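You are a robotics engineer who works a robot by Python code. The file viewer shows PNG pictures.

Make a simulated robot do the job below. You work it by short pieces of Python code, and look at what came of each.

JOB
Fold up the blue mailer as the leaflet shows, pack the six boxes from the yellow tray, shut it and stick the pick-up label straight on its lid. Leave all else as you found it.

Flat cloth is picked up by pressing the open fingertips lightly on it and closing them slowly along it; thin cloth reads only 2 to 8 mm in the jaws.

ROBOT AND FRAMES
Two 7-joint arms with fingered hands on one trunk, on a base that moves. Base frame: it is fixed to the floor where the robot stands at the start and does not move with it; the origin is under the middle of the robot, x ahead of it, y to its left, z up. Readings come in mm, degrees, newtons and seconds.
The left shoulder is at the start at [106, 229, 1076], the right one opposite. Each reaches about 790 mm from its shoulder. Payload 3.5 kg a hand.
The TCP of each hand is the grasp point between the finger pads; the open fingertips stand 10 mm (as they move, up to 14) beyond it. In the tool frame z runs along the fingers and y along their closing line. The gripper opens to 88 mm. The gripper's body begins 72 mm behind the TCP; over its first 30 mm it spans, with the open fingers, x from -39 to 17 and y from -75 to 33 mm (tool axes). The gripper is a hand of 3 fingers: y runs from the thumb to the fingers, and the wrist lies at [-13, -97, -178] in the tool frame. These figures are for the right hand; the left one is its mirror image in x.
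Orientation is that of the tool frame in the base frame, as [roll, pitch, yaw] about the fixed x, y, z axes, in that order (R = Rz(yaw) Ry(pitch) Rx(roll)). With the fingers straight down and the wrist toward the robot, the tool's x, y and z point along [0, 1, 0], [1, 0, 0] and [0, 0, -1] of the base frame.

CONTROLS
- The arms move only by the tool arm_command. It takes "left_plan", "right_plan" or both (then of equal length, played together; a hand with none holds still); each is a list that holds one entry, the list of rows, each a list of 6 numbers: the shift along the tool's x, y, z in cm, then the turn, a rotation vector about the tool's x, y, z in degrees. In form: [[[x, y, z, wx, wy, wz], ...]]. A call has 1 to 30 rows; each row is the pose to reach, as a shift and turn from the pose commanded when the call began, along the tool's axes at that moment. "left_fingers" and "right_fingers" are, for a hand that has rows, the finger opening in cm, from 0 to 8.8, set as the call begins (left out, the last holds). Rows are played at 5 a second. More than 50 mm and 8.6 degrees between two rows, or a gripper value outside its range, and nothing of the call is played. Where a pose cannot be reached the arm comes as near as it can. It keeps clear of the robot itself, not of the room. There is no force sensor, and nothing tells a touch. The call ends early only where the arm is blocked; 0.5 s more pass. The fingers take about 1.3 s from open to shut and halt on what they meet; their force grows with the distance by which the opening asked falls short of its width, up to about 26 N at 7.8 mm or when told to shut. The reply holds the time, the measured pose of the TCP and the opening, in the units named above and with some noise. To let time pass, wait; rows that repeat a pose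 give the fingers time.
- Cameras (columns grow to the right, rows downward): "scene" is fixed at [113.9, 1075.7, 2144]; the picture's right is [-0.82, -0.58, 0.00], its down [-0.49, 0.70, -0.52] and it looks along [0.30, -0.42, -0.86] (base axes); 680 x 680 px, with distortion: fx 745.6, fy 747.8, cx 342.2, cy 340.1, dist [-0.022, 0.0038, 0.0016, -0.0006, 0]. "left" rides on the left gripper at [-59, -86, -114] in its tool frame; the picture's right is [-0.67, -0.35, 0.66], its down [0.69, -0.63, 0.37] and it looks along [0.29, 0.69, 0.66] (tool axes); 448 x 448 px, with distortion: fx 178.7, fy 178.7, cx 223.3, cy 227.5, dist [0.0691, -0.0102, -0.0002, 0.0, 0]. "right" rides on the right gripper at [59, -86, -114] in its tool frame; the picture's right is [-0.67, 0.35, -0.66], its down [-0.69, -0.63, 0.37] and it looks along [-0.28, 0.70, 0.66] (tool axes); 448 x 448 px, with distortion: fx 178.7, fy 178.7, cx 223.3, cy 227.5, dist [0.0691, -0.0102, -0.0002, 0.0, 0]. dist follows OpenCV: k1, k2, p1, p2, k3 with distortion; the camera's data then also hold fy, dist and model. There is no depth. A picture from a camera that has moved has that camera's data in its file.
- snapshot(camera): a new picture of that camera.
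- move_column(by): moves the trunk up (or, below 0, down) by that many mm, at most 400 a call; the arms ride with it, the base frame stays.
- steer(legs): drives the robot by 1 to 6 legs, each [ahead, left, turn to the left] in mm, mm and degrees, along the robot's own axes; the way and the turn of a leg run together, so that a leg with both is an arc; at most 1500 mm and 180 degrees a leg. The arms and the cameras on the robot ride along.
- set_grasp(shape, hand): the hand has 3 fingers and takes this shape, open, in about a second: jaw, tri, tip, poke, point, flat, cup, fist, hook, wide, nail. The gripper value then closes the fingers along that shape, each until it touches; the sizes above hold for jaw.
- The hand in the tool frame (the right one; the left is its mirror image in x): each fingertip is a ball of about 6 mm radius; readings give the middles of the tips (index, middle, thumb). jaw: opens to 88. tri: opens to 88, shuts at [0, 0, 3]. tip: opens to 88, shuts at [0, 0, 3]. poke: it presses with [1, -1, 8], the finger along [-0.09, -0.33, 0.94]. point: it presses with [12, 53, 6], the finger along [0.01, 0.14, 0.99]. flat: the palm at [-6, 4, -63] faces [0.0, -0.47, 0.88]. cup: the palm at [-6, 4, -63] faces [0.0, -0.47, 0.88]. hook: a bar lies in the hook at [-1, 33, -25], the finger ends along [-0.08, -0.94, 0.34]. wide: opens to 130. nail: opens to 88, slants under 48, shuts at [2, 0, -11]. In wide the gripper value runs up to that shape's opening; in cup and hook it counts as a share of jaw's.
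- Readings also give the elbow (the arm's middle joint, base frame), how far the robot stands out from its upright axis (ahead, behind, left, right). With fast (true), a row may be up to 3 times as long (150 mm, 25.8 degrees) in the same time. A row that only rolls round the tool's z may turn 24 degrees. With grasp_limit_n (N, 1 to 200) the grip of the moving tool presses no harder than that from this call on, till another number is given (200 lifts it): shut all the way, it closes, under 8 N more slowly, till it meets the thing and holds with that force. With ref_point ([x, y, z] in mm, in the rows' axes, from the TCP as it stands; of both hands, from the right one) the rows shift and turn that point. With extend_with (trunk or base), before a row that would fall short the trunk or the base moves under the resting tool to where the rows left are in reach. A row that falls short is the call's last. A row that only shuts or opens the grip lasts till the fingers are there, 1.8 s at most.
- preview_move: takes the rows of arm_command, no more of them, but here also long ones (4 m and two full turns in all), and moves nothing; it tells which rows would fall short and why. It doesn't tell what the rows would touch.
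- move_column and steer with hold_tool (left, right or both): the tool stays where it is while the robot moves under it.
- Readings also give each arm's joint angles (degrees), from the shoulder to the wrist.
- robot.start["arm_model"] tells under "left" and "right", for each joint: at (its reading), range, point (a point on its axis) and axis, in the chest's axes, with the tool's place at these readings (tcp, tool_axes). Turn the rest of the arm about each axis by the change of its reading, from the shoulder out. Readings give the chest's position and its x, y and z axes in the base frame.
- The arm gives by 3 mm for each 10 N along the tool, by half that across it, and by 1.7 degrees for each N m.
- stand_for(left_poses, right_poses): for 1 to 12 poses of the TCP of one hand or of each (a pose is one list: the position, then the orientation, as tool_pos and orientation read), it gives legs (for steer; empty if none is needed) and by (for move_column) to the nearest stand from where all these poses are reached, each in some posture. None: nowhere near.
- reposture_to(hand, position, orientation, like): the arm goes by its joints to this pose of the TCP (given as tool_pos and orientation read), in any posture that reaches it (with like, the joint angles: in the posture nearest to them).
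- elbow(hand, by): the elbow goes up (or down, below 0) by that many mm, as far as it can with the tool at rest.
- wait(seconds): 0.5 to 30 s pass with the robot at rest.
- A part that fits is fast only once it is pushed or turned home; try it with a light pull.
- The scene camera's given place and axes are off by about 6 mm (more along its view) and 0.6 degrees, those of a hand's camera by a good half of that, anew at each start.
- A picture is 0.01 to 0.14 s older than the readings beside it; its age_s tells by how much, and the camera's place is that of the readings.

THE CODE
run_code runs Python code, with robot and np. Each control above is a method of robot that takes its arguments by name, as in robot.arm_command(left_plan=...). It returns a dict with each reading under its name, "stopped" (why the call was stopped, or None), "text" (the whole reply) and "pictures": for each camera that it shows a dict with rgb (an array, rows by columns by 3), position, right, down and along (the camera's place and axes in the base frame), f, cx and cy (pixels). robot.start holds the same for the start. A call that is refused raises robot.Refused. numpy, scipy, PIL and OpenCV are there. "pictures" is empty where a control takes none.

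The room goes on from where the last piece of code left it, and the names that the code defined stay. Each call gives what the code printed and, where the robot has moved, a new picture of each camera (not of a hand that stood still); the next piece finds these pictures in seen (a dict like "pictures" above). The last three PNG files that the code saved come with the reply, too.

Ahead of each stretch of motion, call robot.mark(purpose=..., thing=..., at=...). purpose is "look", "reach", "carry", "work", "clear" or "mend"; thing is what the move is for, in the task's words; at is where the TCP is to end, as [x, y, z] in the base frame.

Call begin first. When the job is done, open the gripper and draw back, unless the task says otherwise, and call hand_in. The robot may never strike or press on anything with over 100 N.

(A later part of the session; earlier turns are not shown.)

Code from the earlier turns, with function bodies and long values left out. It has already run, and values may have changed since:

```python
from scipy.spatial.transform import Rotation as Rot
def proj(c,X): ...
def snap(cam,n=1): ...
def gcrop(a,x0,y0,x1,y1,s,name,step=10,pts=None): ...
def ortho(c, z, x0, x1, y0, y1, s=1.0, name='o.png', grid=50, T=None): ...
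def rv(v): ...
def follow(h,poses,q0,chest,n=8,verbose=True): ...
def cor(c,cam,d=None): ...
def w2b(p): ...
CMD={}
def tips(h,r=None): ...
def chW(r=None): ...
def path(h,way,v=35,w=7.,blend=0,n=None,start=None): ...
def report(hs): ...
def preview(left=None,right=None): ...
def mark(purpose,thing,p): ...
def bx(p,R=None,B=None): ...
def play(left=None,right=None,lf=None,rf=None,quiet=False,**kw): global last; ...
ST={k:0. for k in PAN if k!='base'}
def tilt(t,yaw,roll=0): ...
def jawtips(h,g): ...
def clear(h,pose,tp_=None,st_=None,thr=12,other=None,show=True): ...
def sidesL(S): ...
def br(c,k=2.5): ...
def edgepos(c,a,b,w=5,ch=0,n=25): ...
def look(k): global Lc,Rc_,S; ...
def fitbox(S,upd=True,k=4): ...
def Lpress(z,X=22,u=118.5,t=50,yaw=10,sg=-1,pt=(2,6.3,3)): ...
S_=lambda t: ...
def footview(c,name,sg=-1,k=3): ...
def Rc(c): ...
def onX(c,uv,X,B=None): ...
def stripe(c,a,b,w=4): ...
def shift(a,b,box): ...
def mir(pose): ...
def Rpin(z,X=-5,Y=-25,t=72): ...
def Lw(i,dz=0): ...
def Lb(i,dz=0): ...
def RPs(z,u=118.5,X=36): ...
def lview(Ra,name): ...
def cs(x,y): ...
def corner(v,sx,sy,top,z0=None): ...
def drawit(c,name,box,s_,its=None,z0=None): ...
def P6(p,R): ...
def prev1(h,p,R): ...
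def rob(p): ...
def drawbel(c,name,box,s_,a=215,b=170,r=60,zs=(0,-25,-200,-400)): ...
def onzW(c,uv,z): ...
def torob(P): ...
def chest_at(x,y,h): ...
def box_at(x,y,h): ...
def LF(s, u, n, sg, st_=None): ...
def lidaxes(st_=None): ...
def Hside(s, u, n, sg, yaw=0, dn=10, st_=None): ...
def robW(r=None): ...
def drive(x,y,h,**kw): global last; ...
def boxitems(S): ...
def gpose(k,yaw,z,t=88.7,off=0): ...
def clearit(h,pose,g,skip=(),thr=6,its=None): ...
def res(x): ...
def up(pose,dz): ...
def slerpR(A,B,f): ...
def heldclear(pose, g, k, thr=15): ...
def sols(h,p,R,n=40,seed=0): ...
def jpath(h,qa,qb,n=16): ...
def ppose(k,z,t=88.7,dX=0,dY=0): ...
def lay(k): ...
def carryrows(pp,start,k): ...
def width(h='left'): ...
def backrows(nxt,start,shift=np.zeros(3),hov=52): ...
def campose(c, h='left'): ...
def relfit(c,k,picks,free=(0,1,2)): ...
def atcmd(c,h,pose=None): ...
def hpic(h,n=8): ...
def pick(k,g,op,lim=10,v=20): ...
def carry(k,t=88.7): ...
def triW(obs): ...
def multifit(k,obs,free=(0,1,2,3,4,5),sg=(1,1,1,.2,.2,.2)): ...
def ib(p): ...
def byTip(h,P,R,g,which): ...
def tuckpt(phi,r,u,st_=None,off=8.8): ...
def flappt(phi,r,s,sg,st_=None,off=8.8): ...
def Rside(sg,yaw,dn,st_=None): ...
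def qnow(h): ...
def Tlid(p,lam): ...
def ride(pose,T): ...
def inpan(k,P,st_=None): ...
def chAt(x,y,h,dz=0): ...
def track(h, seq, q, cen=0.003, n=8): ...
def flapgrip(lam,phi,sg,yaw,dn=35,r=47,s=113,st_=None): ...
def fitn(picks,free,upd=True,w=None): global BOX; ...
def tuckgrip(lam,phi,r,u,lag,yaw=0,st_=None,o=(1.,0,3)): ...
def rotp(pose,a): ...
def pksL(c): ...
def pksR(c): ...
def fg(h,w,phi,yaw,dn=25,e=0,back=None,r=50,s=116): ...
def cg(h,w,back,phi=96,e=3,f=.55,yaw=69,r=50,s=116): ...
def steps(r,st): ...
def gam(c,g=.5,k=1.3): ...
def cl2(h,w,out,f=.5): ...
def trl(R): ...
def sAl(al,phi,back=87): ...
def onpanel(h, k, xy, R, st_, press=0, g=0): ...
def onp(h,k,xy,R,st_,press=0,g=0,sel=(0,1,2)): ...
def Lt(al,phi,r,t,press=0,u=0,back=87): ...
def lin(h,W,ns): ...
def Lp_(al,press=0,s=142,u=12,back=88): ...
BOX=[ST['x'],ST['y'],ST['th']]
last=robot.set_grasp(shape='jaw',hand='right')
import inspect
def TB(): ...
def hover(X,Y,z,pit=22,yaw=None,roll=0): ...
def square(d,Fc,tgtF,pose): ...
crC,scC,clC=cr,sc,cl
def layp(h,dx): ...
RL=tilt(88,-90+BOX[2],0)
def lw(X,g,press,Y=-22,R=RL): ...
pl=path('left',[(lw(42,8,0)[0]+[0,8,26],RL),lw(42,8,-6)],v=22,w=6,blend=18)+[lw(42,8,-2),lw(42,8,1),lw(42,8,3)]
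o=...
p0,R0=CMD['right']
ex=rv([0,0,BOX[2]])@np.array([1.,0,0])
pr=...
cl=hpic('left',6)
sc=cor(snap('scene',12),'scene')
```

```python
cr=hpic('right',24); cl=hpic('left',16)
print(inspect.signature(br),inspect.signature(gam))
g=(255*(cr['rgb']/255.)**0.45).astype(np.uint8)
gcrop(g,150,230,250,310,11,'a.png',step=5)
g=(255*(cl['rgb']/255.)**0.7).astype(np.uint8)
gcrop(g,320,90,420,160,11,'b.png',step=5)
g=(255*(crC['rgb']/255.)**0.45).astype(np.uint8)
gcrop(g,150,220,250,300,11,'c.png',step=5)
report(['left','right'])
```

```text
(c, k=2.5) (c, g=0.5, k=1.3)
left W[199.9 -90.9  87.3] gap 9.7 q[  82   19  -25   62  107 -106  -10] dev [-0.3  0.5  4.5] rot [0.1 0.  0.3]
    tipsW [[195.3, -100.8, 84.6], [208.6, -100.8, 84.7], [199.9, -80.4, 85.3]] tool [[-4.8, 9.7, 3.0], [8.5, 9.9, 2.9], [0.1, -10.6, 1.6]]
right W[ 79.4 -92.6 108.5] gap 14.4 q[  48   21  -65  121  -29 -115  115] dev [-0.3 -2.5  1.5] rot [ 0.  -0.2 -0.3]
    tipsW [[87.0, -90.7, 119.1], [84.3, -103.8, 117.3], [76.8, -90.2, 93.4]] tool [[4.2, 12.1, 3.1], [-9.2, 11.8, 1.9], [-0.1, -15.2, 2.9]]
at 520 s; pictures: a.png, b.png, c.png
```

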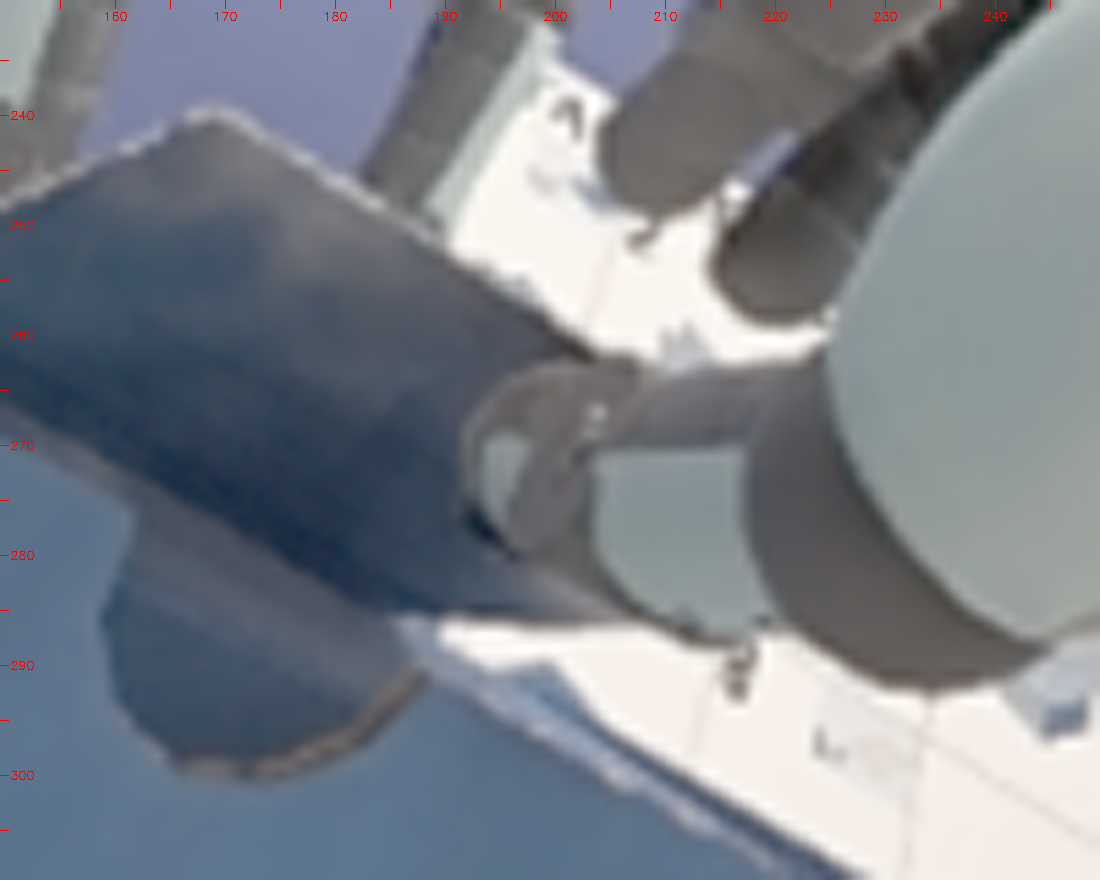

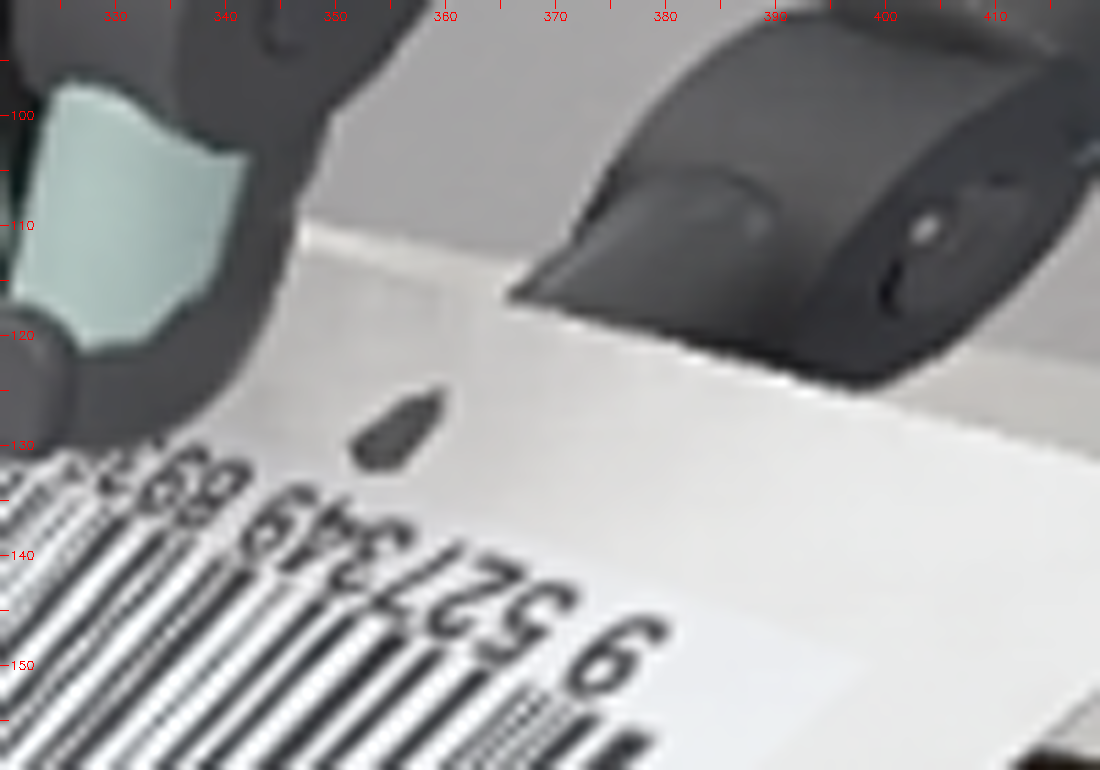

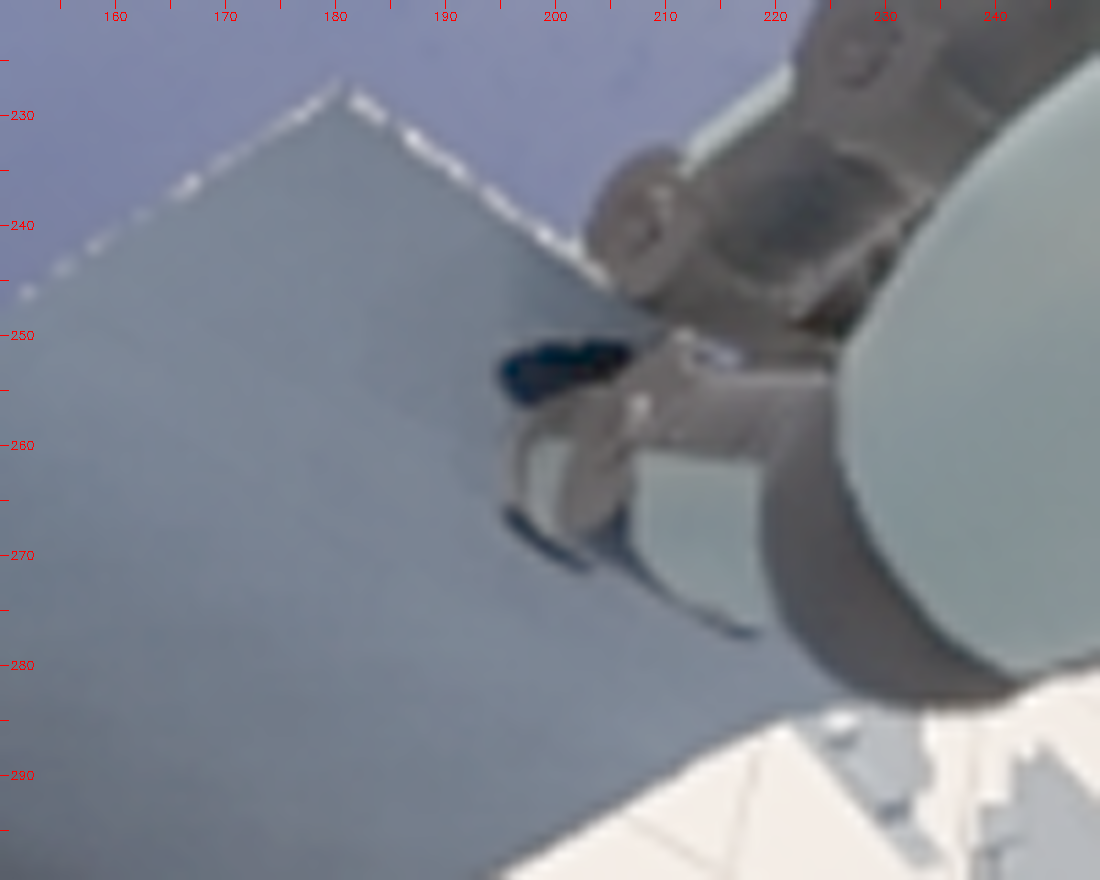

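```python
clD=atcmd(snap('left',8),'left',(CMD['left'][0]+[-.3,1,5],CMD['left'][1])); crD=cr; scD=cor(snap('scene',24),'scene')
gcrop(scD['rgb'],285,340,365,405,12,'a.png',step=5)
ortho(scD,76.5,-110,110,-150,150,3.5,'b.png',grid=20,T=TB())
for k,uv in {'FL':(265,283),'FR':(231.5,219)}.items(): print(k,ib(onzW(clD,[uv],76.5)[0]).round(1))
X,r=triW([(clD,(437.5,137)),(crD,(168.5,239.3))]); print('NL',ib(X).round(1),r)
X,r=triW([(clD,(404,110)),(crD,(204,267))]); print('thumb hub',ib(X).round(1),r)
for z in (97,99,101): print('spot',ib(onzW(clD,[(355,129)],z)[0]).round(1),'edge',ib(onzW(clD,[(380,120.5)],z+2.5)[0]).round(1))
print('thumb tip',ib(tips('right')[2]).round(1), 'cmd',ib(CMD['right'][0]+CMD['right'][1]@np.array([0,-12.3,2.5])).round(1))
print(Rot.from_matrix(CMD['right'][1]@tilt(21,BOX[2]).T).as_rotvec(degrees=True))
print(last['text'])
```

```text
FL [26.3 12.7 76.5]
FR [ 22.  -65.   76.5]
NL [-84.9  20.1  99.5] [1.4 0.9]
thumb hub [-99.   -7.2  94.7] [2.8 2.1]
spot [-81.7 -17.6  97. ] edge [-87.2  -7.4  99.5]
spot [-80.5 -15.8  99. ] edge [-85.8  -5.7 101.5]
spot [-79.2 -14.  101. ] edge [-84.4  -4.1 103.5]
thumb tip [-82.5 -19.2  93.4] cmd [-81.5 -17.1  94.8]
[ 8.16  0.38 -6.77]
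time: 520.0
left_tool_pos: [604.9, 549.3, 886.9]
left_orientation: [178.1, 0.0, 12.7]
left_finger_gap: 9.7
left_shape: jaw
left_fingertips: [[-4.8, 9.7, 3.0], [8.5, 9.9, 2.9], [0.1, -10.6, 1.6]]
left_joint angles: [82.0, 18.7, -24.9, 62.5, 107.0, -106.4, -10.1]
left_elbow: [347.8, 756.4, 963.0]
right_tool_pos: [487.2, 523.3, 908.1]
right_orientation: [111.6, -8.2, 95.2]
right_finger_gap: 14.4
right_shape: jaw
right_fingertips: [[4.2, 12.1, 3.1], [-9.2, 11.8, 1.9], [-0.1, -15.2, 2.9]]
right_joint angles: [48.5, 20.8, -65.3, 121.3, -29.2, -114.8, 115.2]
right_elbow: [328.1, 222.0, 809.0]
right joints allow a turn about the tool's z of: [50.0, -240.0]
trunk travel left (down, up): [-139.0, 316.0]
robot x, y, heading: [1.4, 453.1, 10.6]
stands out: [674.0, 236.0, 310.0, 353.0]
chest position: [48.9, 459.9, 1054.7]
chest axes: [[0.9482, 0.1806, -0.2612], [-0.187, 0.9824, 0.0003], [0.2567, 0.0486, 0.9653]]
at 520 s; pictures: a.png, b.png
```

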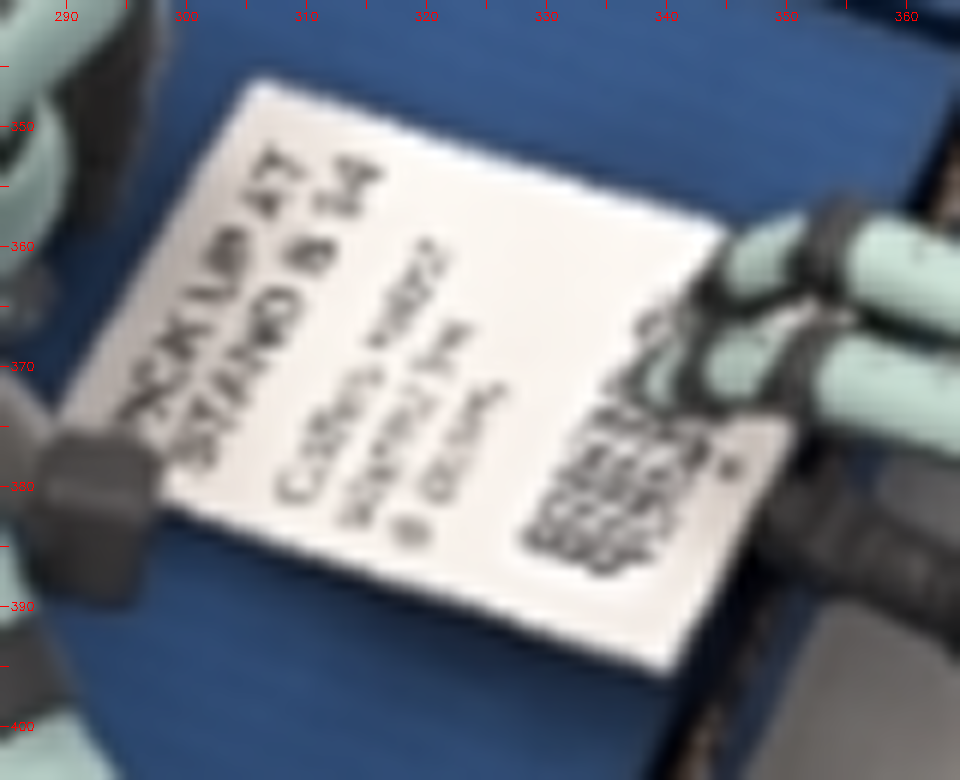

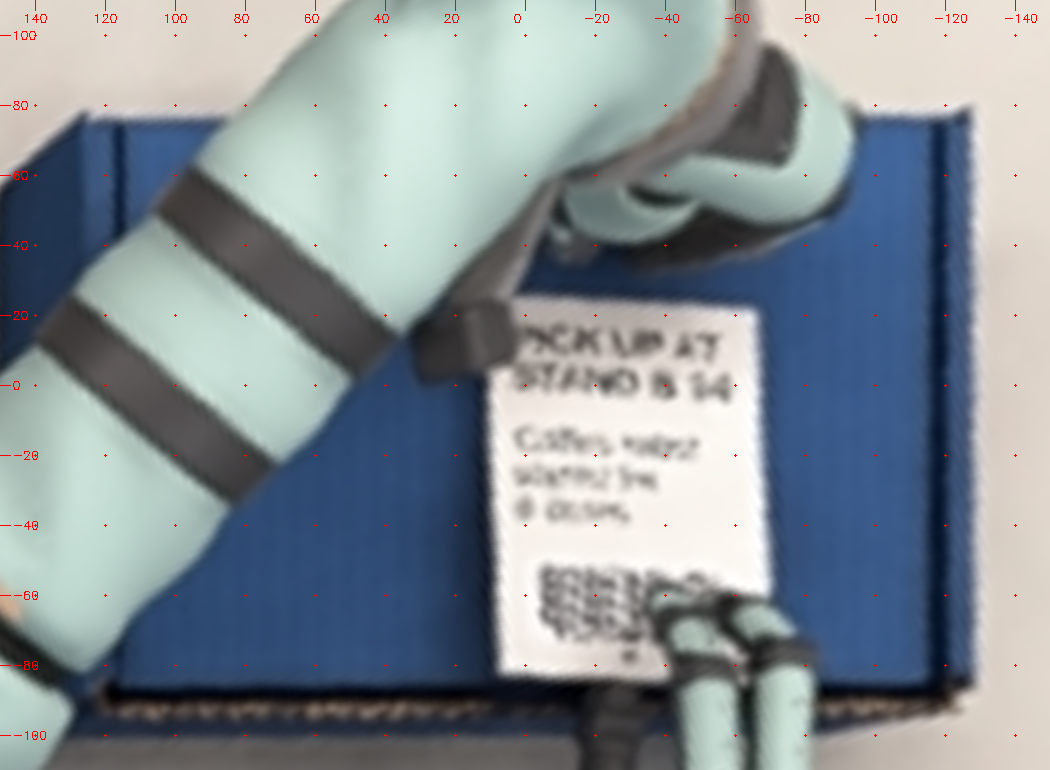

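```python
BOX=[156.6,-70.3,0.4]; ST['x'],ST['y'],ST['th']=BOX
p0,R0=CMD['right']; R1=tilt(20,-5.5)
th=p0+R0@np.array([0,-12.3,2.5]); p1=th-R1@np.array([0,-12.3,2.5])+[1.5,0,-1]
pr=[((p0+p1)/2,slerpR(R0,R1,.6)),(p1,R1),(p1,R1),(p1,R1)]
pL,_=CMD['left']; pl=[(pL+[0,0,d],RL) for d in (6,15,24,30)]
preview(left=pl,right=pr); clear('right',pr[-1],12)
mark('mend','pick-up label',p1)
play(left=pl,right=pr,rf=0,grasp_limit_n=6)
cr=hpic('right',8); cl=hpic('left',8); sc=cor(snap('scene',16),'scene')
ortho(sc,76.5,-110,110,-150,150,3.5,'a.png',grid=20,T=TB())
ortho(cl,76.5,-130,110,-150,100,4,'b.png',grid=20,T=TB())
gcrop((255*(cr['rgb']/255.)**0.5).astype(np.uint8),120,210,260,320,8,'c.png')
```

```text
every row is in reach
    thb-front 7, thb-lid 11, thb-tuck 11
t 522.1 rows 4
left W[201.6 -89.4 111.4] gap 7.8 q[  85   20  -25   63  110 -108   -7] dev [ 1.3  2.  -1.4] rot [0.1 0.  0.3]
    tipsW [[196.2, -100.4, 107.5], [210.3, -99.3, 108.8], [201.4, -78.5, 108.9]] tool [[-5.6, 10.7, 4.2], [8.5, 9.9, 2.9], [0.0, -11.0, 2.1]]
right W[ 79.8 -90.4 108.3] gap 0.0 q[  51   23  -68  122  -29 -115  110] dev [-1.3 -2.1  2.1] rot [ 0.2 -0.2 -0.2]
    tipsW [[84.0, -86.4, 107.2], [81.7, -100.5, 111.2], [77.8, -90.6, 99.6]] tool [[4.4, 0.3, 3.9], [-9.8, 3.8, 1.7], [-0.4, -8.8, 1.1]]
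at 522 s; pictures: scene, right, left, a.png, b.png, c.png
```

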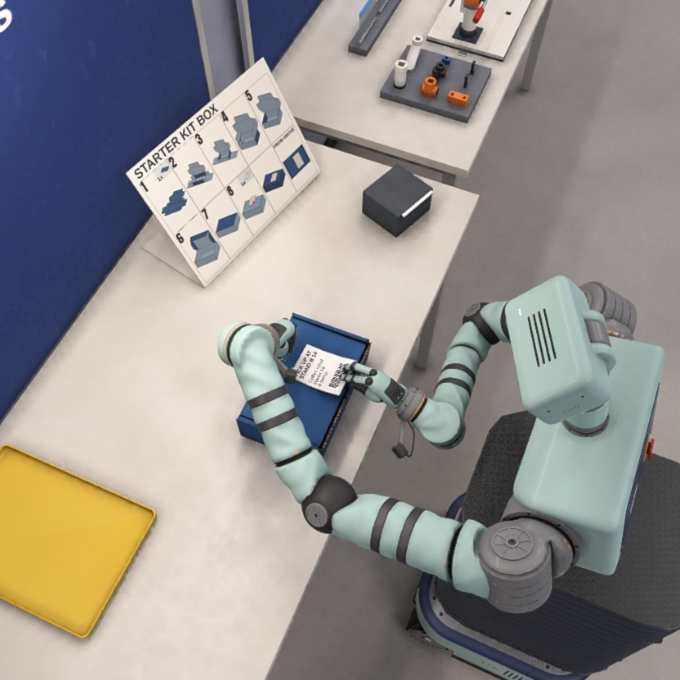

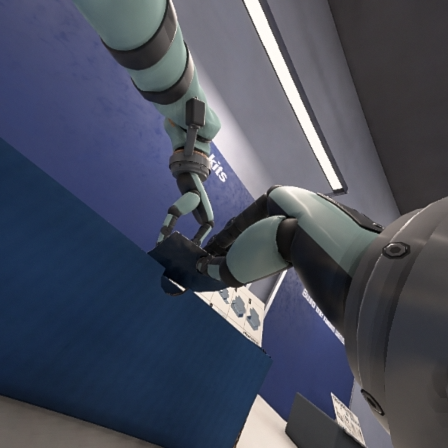

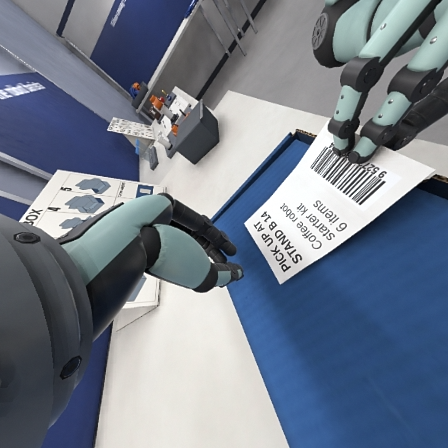

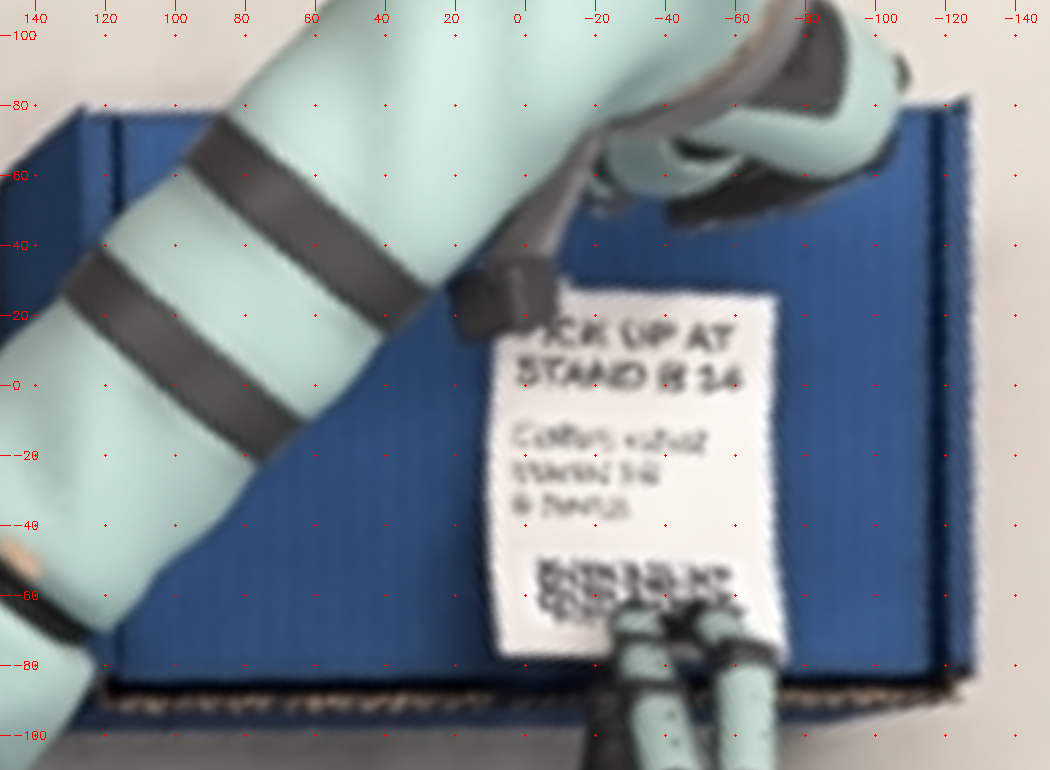

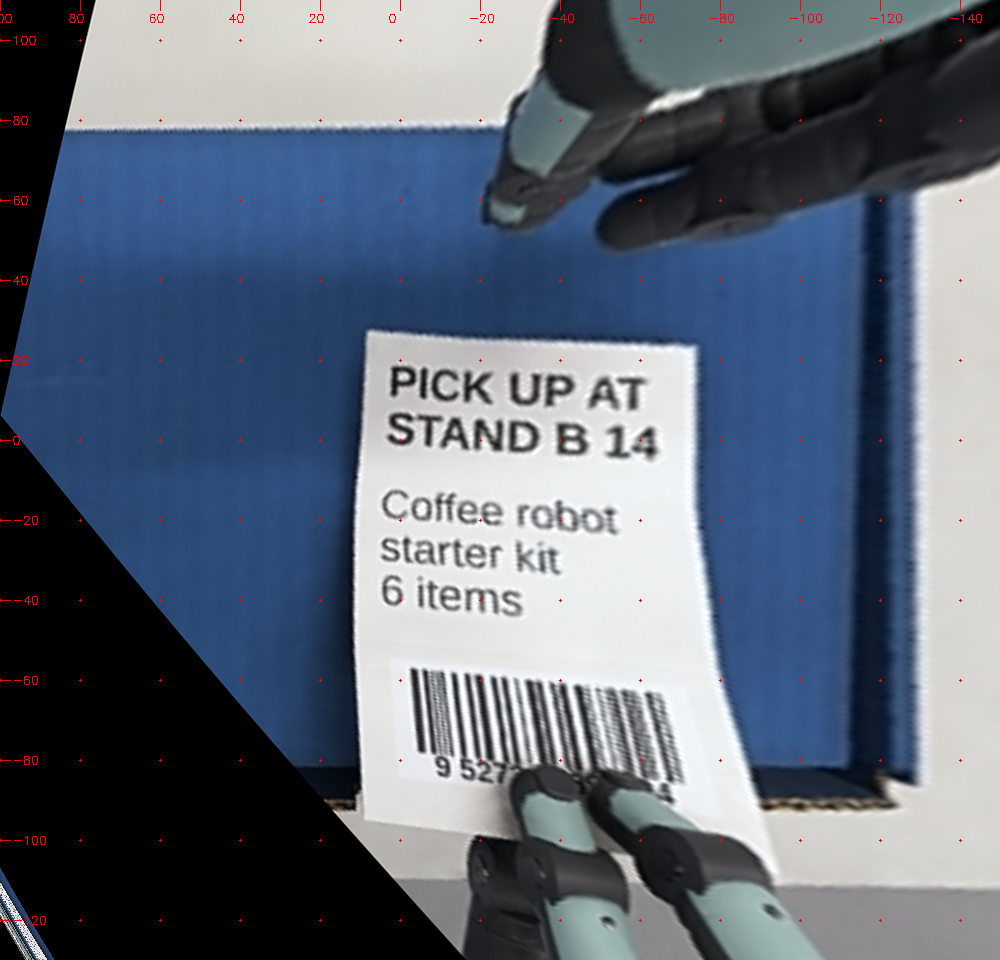

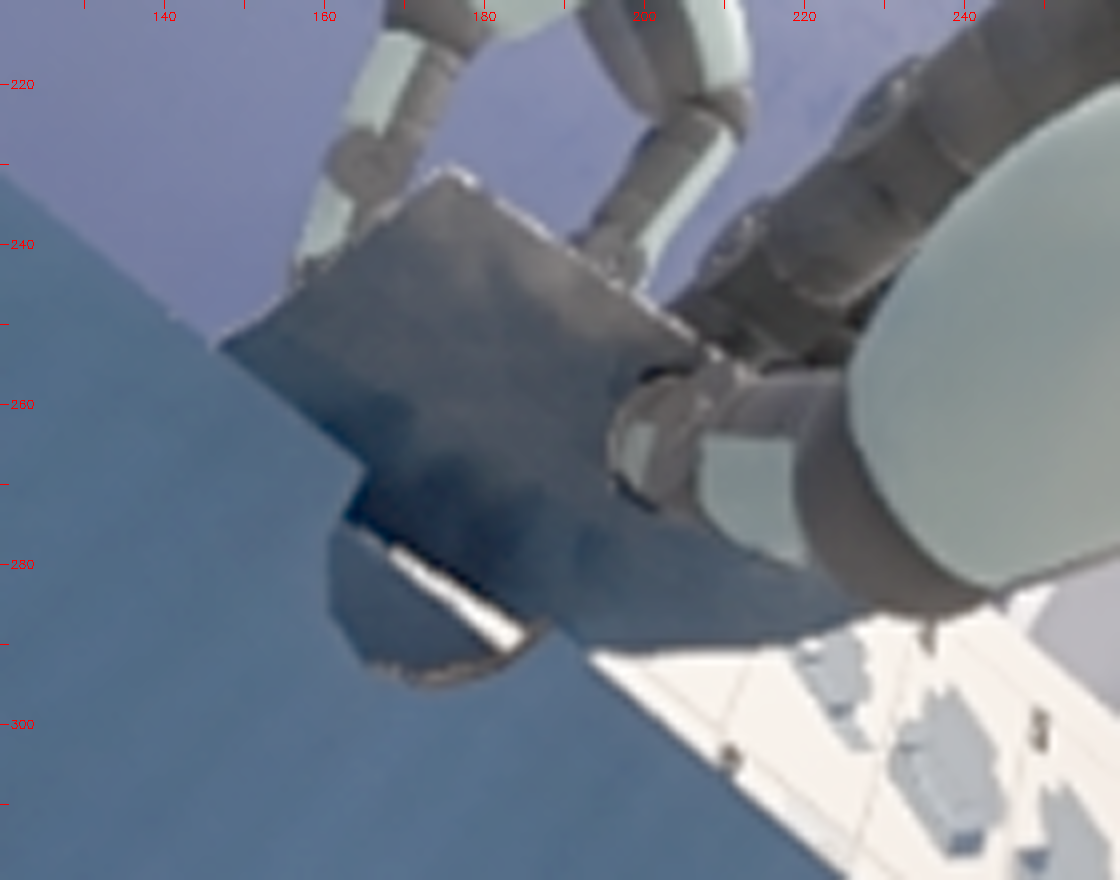

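```python
crE,clE,scE=cr,cl,sc
gcrop(scE['rgb'],285,340,365,405,12,'a.png',step=5)
gcrop(clE['rgb'],230,105,448,295,5,'b.png',step=10)
```

```text
at 522 s; pictures: a.png, b.png
```

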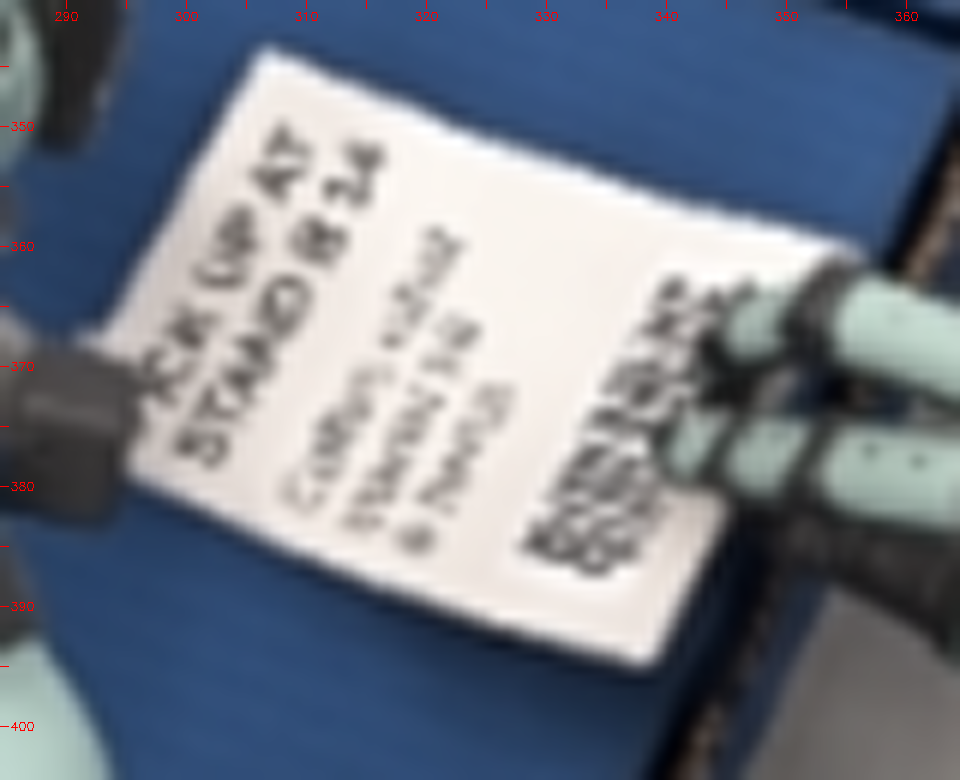

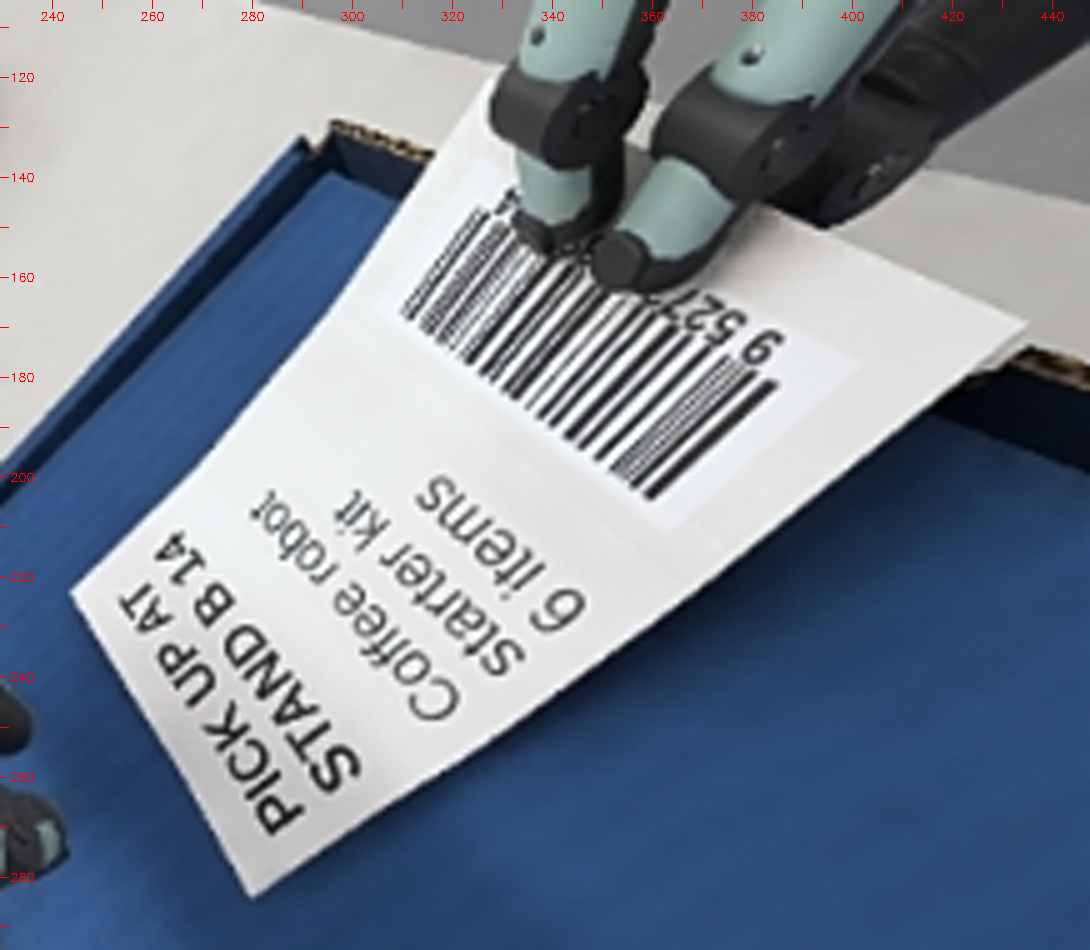

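```python
from scipy.optimize import least_squares
def labpts(x):
    # x: far-edge centre(3), yaw, roll, a1,a2,a3 (slopes from far end), L, Wd
    c=np.array(x[:3]); R=rv([0,0,x[3]])@rv([x[4],0,0]); L,Wd=x[8],x[9]; out={}; p=np.zeros(3)
    for nm,a in zip(('F','K1','K2','N'),(None,x[5],x[6],x[7])):
        if a is not None: p=p+L/3*np.array([-np.cos(np.radians(a)),0,np.sin(np.radians(a))])
        out[nm+'L']=c+R@(p+[0,Wd/2,0]); out[nm+'R']=c+R@(p-[0,Wd/2,0])
    return out
def labfit(obs,x0):
    def f(x):
        P=labpts(x); r=[]
        for c,w,d in obs:
            for k,uv in d.items(): r+=list(w*(proj(c,w2b(bx(P[k])))[0]-uv))
        return np.array(r+[(x[8]-116)*.5,(x[9]-76.5)*1.]+[(x[5+i]-x0[5+i])*.03 for i in range(3)])
    s=least_squares(f,x0); print('fit',s.x.round(1),'res',np.abs(s.fun).max().round(2)); P=labpts(s.x); print({k:v.round(1).tolist() for k,v in P.items()}); return s.x,P
x,P=labfit([(clE,1,{'FL':(280,284),'FR':(243.3,222.8),'NL':(435.3,169.3),'K1R':(268.5,198.5),'K2R':(296,167.5)}),(scE,2,{'FR':(306.3,343.2),'NL':(338.8,395.2),'NR':(356.2,360)}),(crE,.7,{'NL':(175.5,230.3)})],[25,-30,78,0,0,5,15,22,116,76.5])
print(ib(CMD['right'][0]))
```

```text
fit [ 25.4 -29.5  79.4  -3.9  -8.3   0.4  13.2  29.4 116.   76.5] res 1.55
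{'FL': [28.0, 8.3, 73.9], 'FR': [22.9, -67.2, 84.9], 'K1L': [-10.6, 11.0, 74.2], 'K1R': [-15.7, -64.6, 85.2], 'K2L': [-48.1, 14.8, 82.9], 'K2R': [-53.2, -60.8, 94.0], 'NL': [-81.5, 19.8, 101.7], 'NR': [-86.6, -55.8, 112.8]}
[-75.68 -17.49 106.19]
at 522 s; pictures: none, as the robot has not moved
```

```python
Zb=rv([0,0,BOX[2]])
d=rv([0,0,-3.7])@rv([-7,0,0])@np.array([0,1.,0])
hv=square(d,np.array([25.4,-29.5,79]),[55,-19.5,77],CMD['right']); print(ib(hv[0]).round(1))
p0,R0=CMD['right']
pr=[(p0+(hv[0]-p0)*s+[0,0,dz],slerpR(R0,hv[1],r)) for s,dz,r in((.08,2,.4),(.28,4,.8),(.55,4,1),(.8,2.5,1),(.95,.7,1),(1,0,1))]
preview(right=pr); clear('right',pr[-1],other=('left',CMD['left']))
mark('mend','pick-up label',hv[0])
play(right=pr)
cr=hpic('right',6); cl=hpic('left',8); sc=cor(snap('scene',16),'scene')
ortho(sc,76.5,-110,110,-150,150,3.5,'a.png',grid=20,T=TB())
ortho(cl,76.5,-110,110,-130,100,4.5,'b.png',grid=20,T=TB())
gcrop(cl['rgb'],200,120,420,330,5,'c.png',step=10)
```

```text
rot [7.  0.  3.7] far edge from TCP [101.5  -2.1 -28.1]
[-46.5 -17.4 105.1]
every row is in reach
    thb-lid 8, thb-front 9, thb-tuck 10
t 523.6 rows 6
right W[109.3 -90.8 105. ] gap 0.0 q[  52   25  -66  119  -28 -108  118] dev [-0.9 -2.8 -0.1] rot [ 0.  -0.2 -0.5]
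    tipsW [[113.2, -86.5, 104.4], [111.8, -101.0, 106.7], [107.3, -90.1, 96.3]] tool [[4.4, 0.3, 3.9], [-9.8, 3.8, 1.7], [-0.4, -8.8, 1.1]]
at 524 s; pictures: scene, right, a.png, b.png, c.png
```

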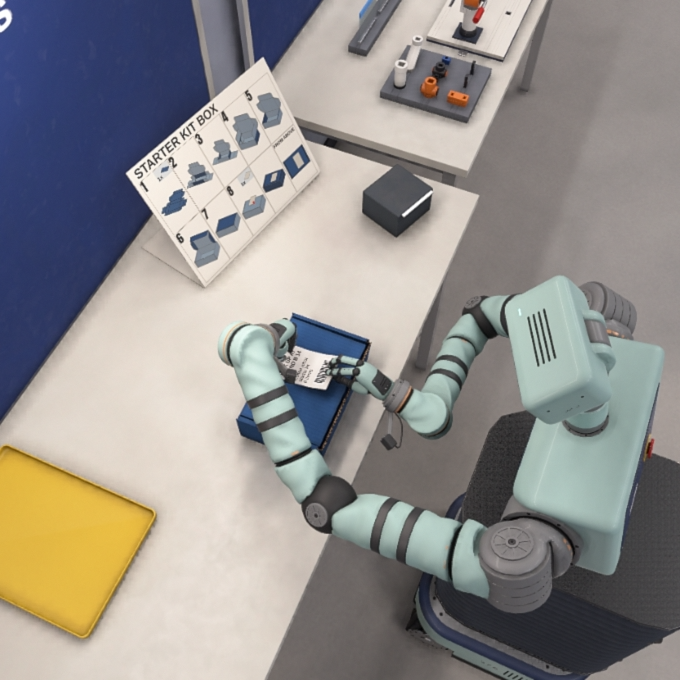

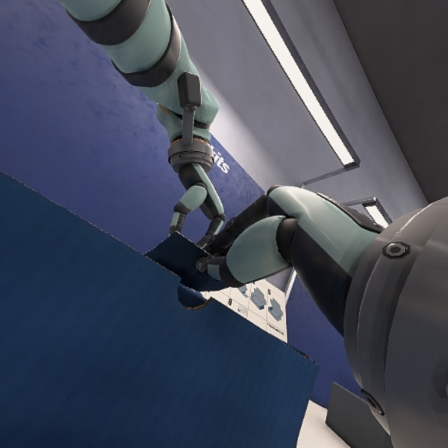

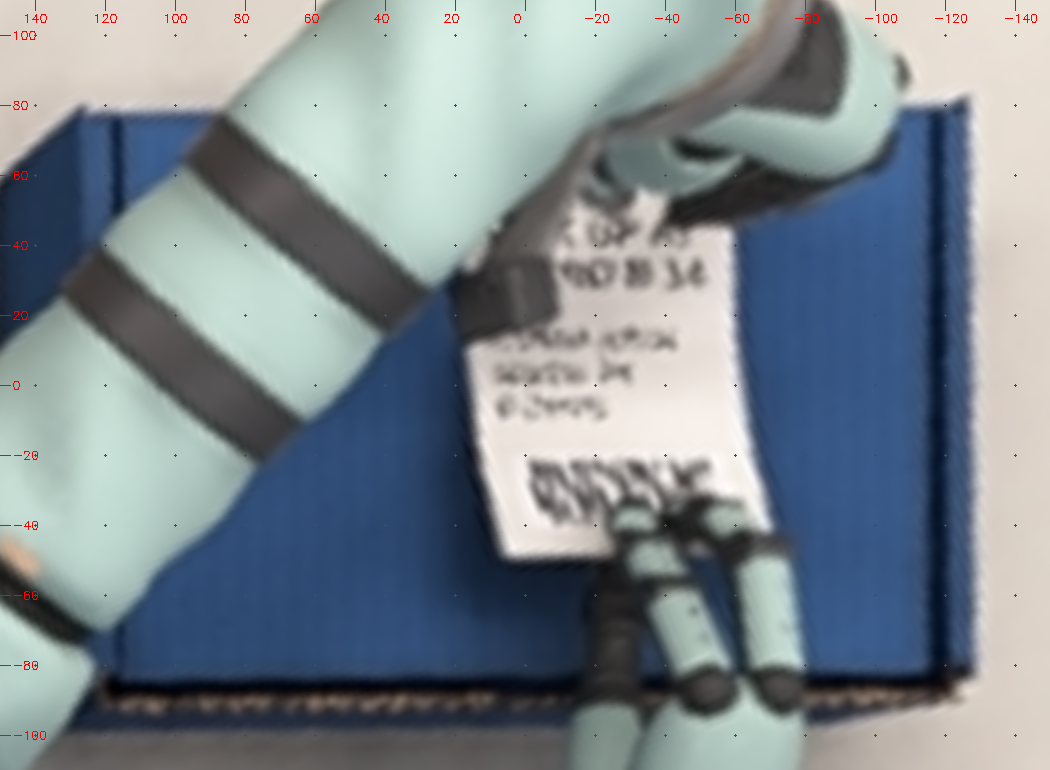

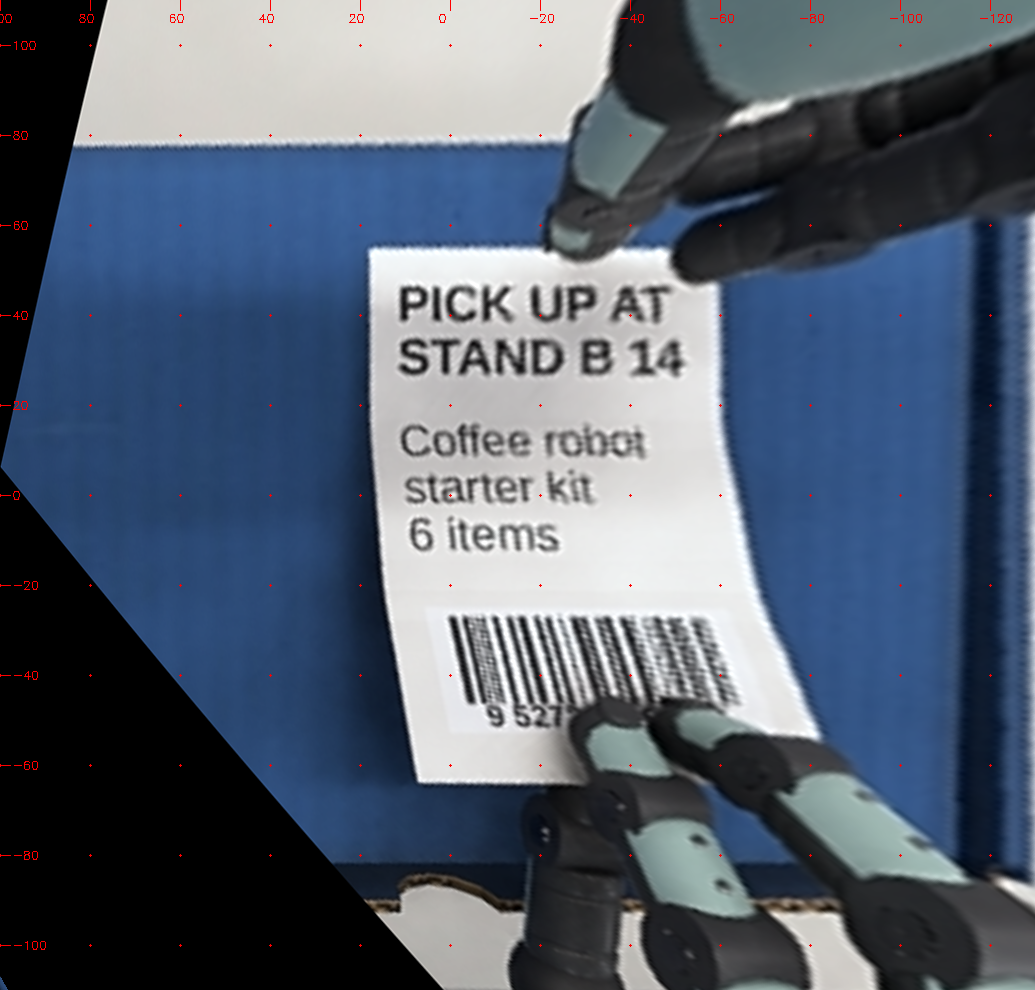

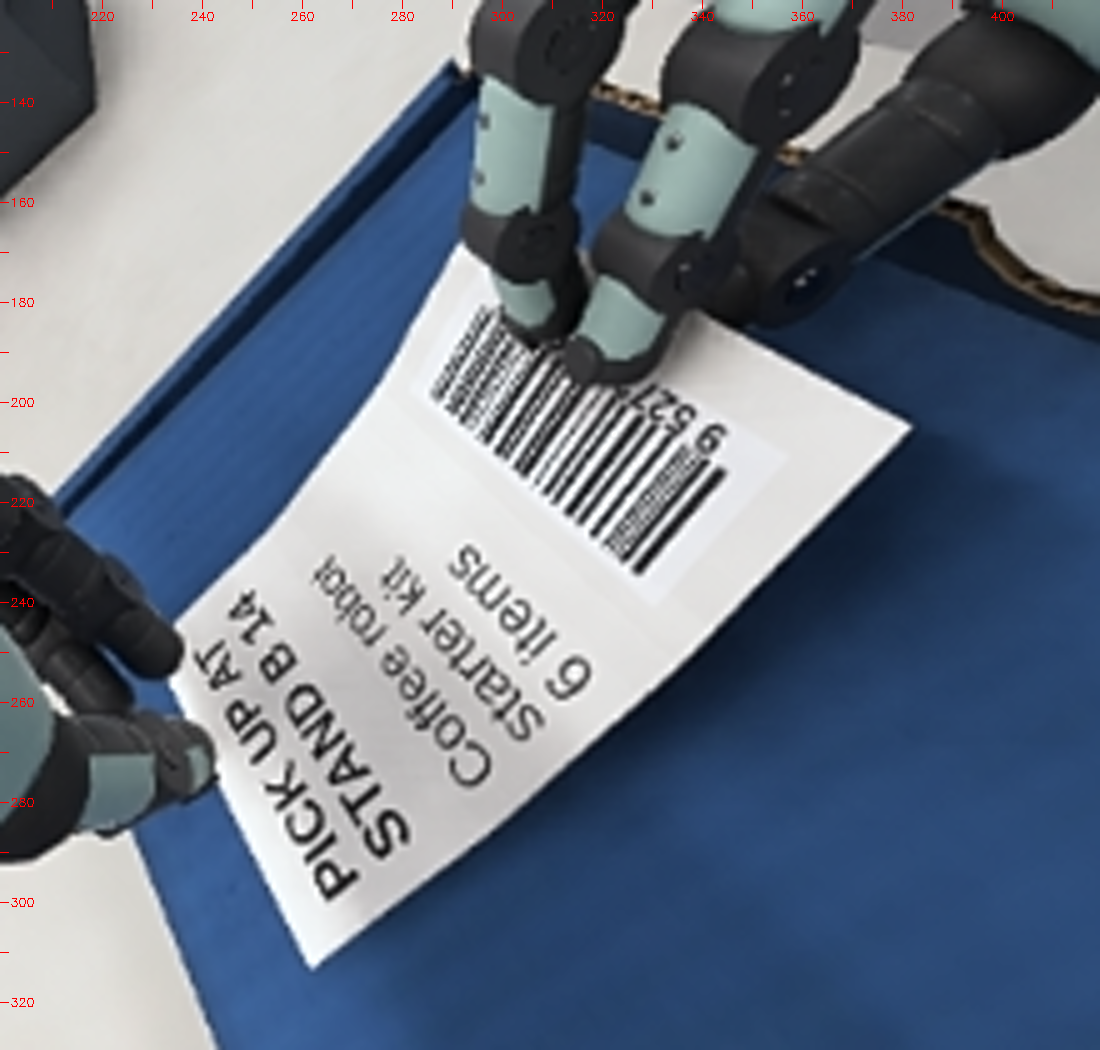

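```python
def lw(X,g,press,Y=-21,R=None):
    R=tilt(88,-90+BOX[2],0) if R is None else R
    tp=jawtips('left',g)@R.T; zl=76.8+X*0.015
    c=np.array([tp[:2,0].mean()*.5+tp[2,0]*.5,tp[:2,1].mean()*.5+tp[2,1]*.5,tp[:,2].min()])
    return bx([X,Y,zl+7.3-press])-c,R
pl=[lw(40,8,-20),lw(37,8,-11),lw(36,8,-4),lw(36,8,0.5),lw(36,8,4)]
preview(left=pl)
mark('work','pick-up label',pl[-1][0])
play(left=pl,grasp_limit_n=22)
c1=hpic('left',4)
mark('clear','pick-up label',CMD['right'][0])
play(right=[CMD['right']],rf=15)
report(['left'])
cr=hpic('right',8); cl=hpic('left',8)
gcrop(c1['rgb'],200,100,420,320,4,'a.png',step=10)
gcrop(cl['rgb'],200,100,420,320,4,'b.png',step=10)
gcrop((255*(cr['rgb']/255.)**0.5).astype(np.uint8),120,210,260,320,8,'c.png')
```

```text
every row is in reach
t 525.0 rows 5
left W[190.6 -90.2  86.8] gap 8.8 q[  81   19  -24   66  107 -108   -8] dev [-1.2  0.7  3.5] rot [ 0.4 -0.1  0.1]
    tipsW [[185.1, -101.1, 82.8], [199.2, -100.1, 84.1], [190.9, -79.9, 84.7]] tool [[-5.6, 10.7, 4.2], [8.5, 9.9, 2.9], [0.4, -10.4, 1.8]]
t 526.5 rows 1
right W[109.9 -91.2 105.5] gap 18.4 q[  52   25  -66  118  -28 -108  118] dev [-0.3 -3.2  0.4] rot [ 0.  -0.2 -0.4]
    tipsW [[117.3, -87.5, 117.3], [117.5, -102.3, 115.8], [105.1, -88.6, 87.0]] tool [[5.4, 13.1, 2.9], [-9.4, 13.6, 3.5], [0.2, -19.2, 1.8]]
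left W[190.9 -90.6  87.1] gap 8.2 q[  81   19  -24   66  107 -108   -8] dev [-0.8  0.4  3.8] rot [ 0.5 -0.1  0.1]
    tipsW [[185.2, -100.9, 82.9], [199.5, -100.5, 84.4], [191.2, -80.2, 85.0]] tool [[-5.8, 10.1, 4.4], [8.5, 9.9, 2.9], [0.4, -10.4, 1.8]]
at 526 s; pictures: scene, right, left, a.png, b.png, c.png
```

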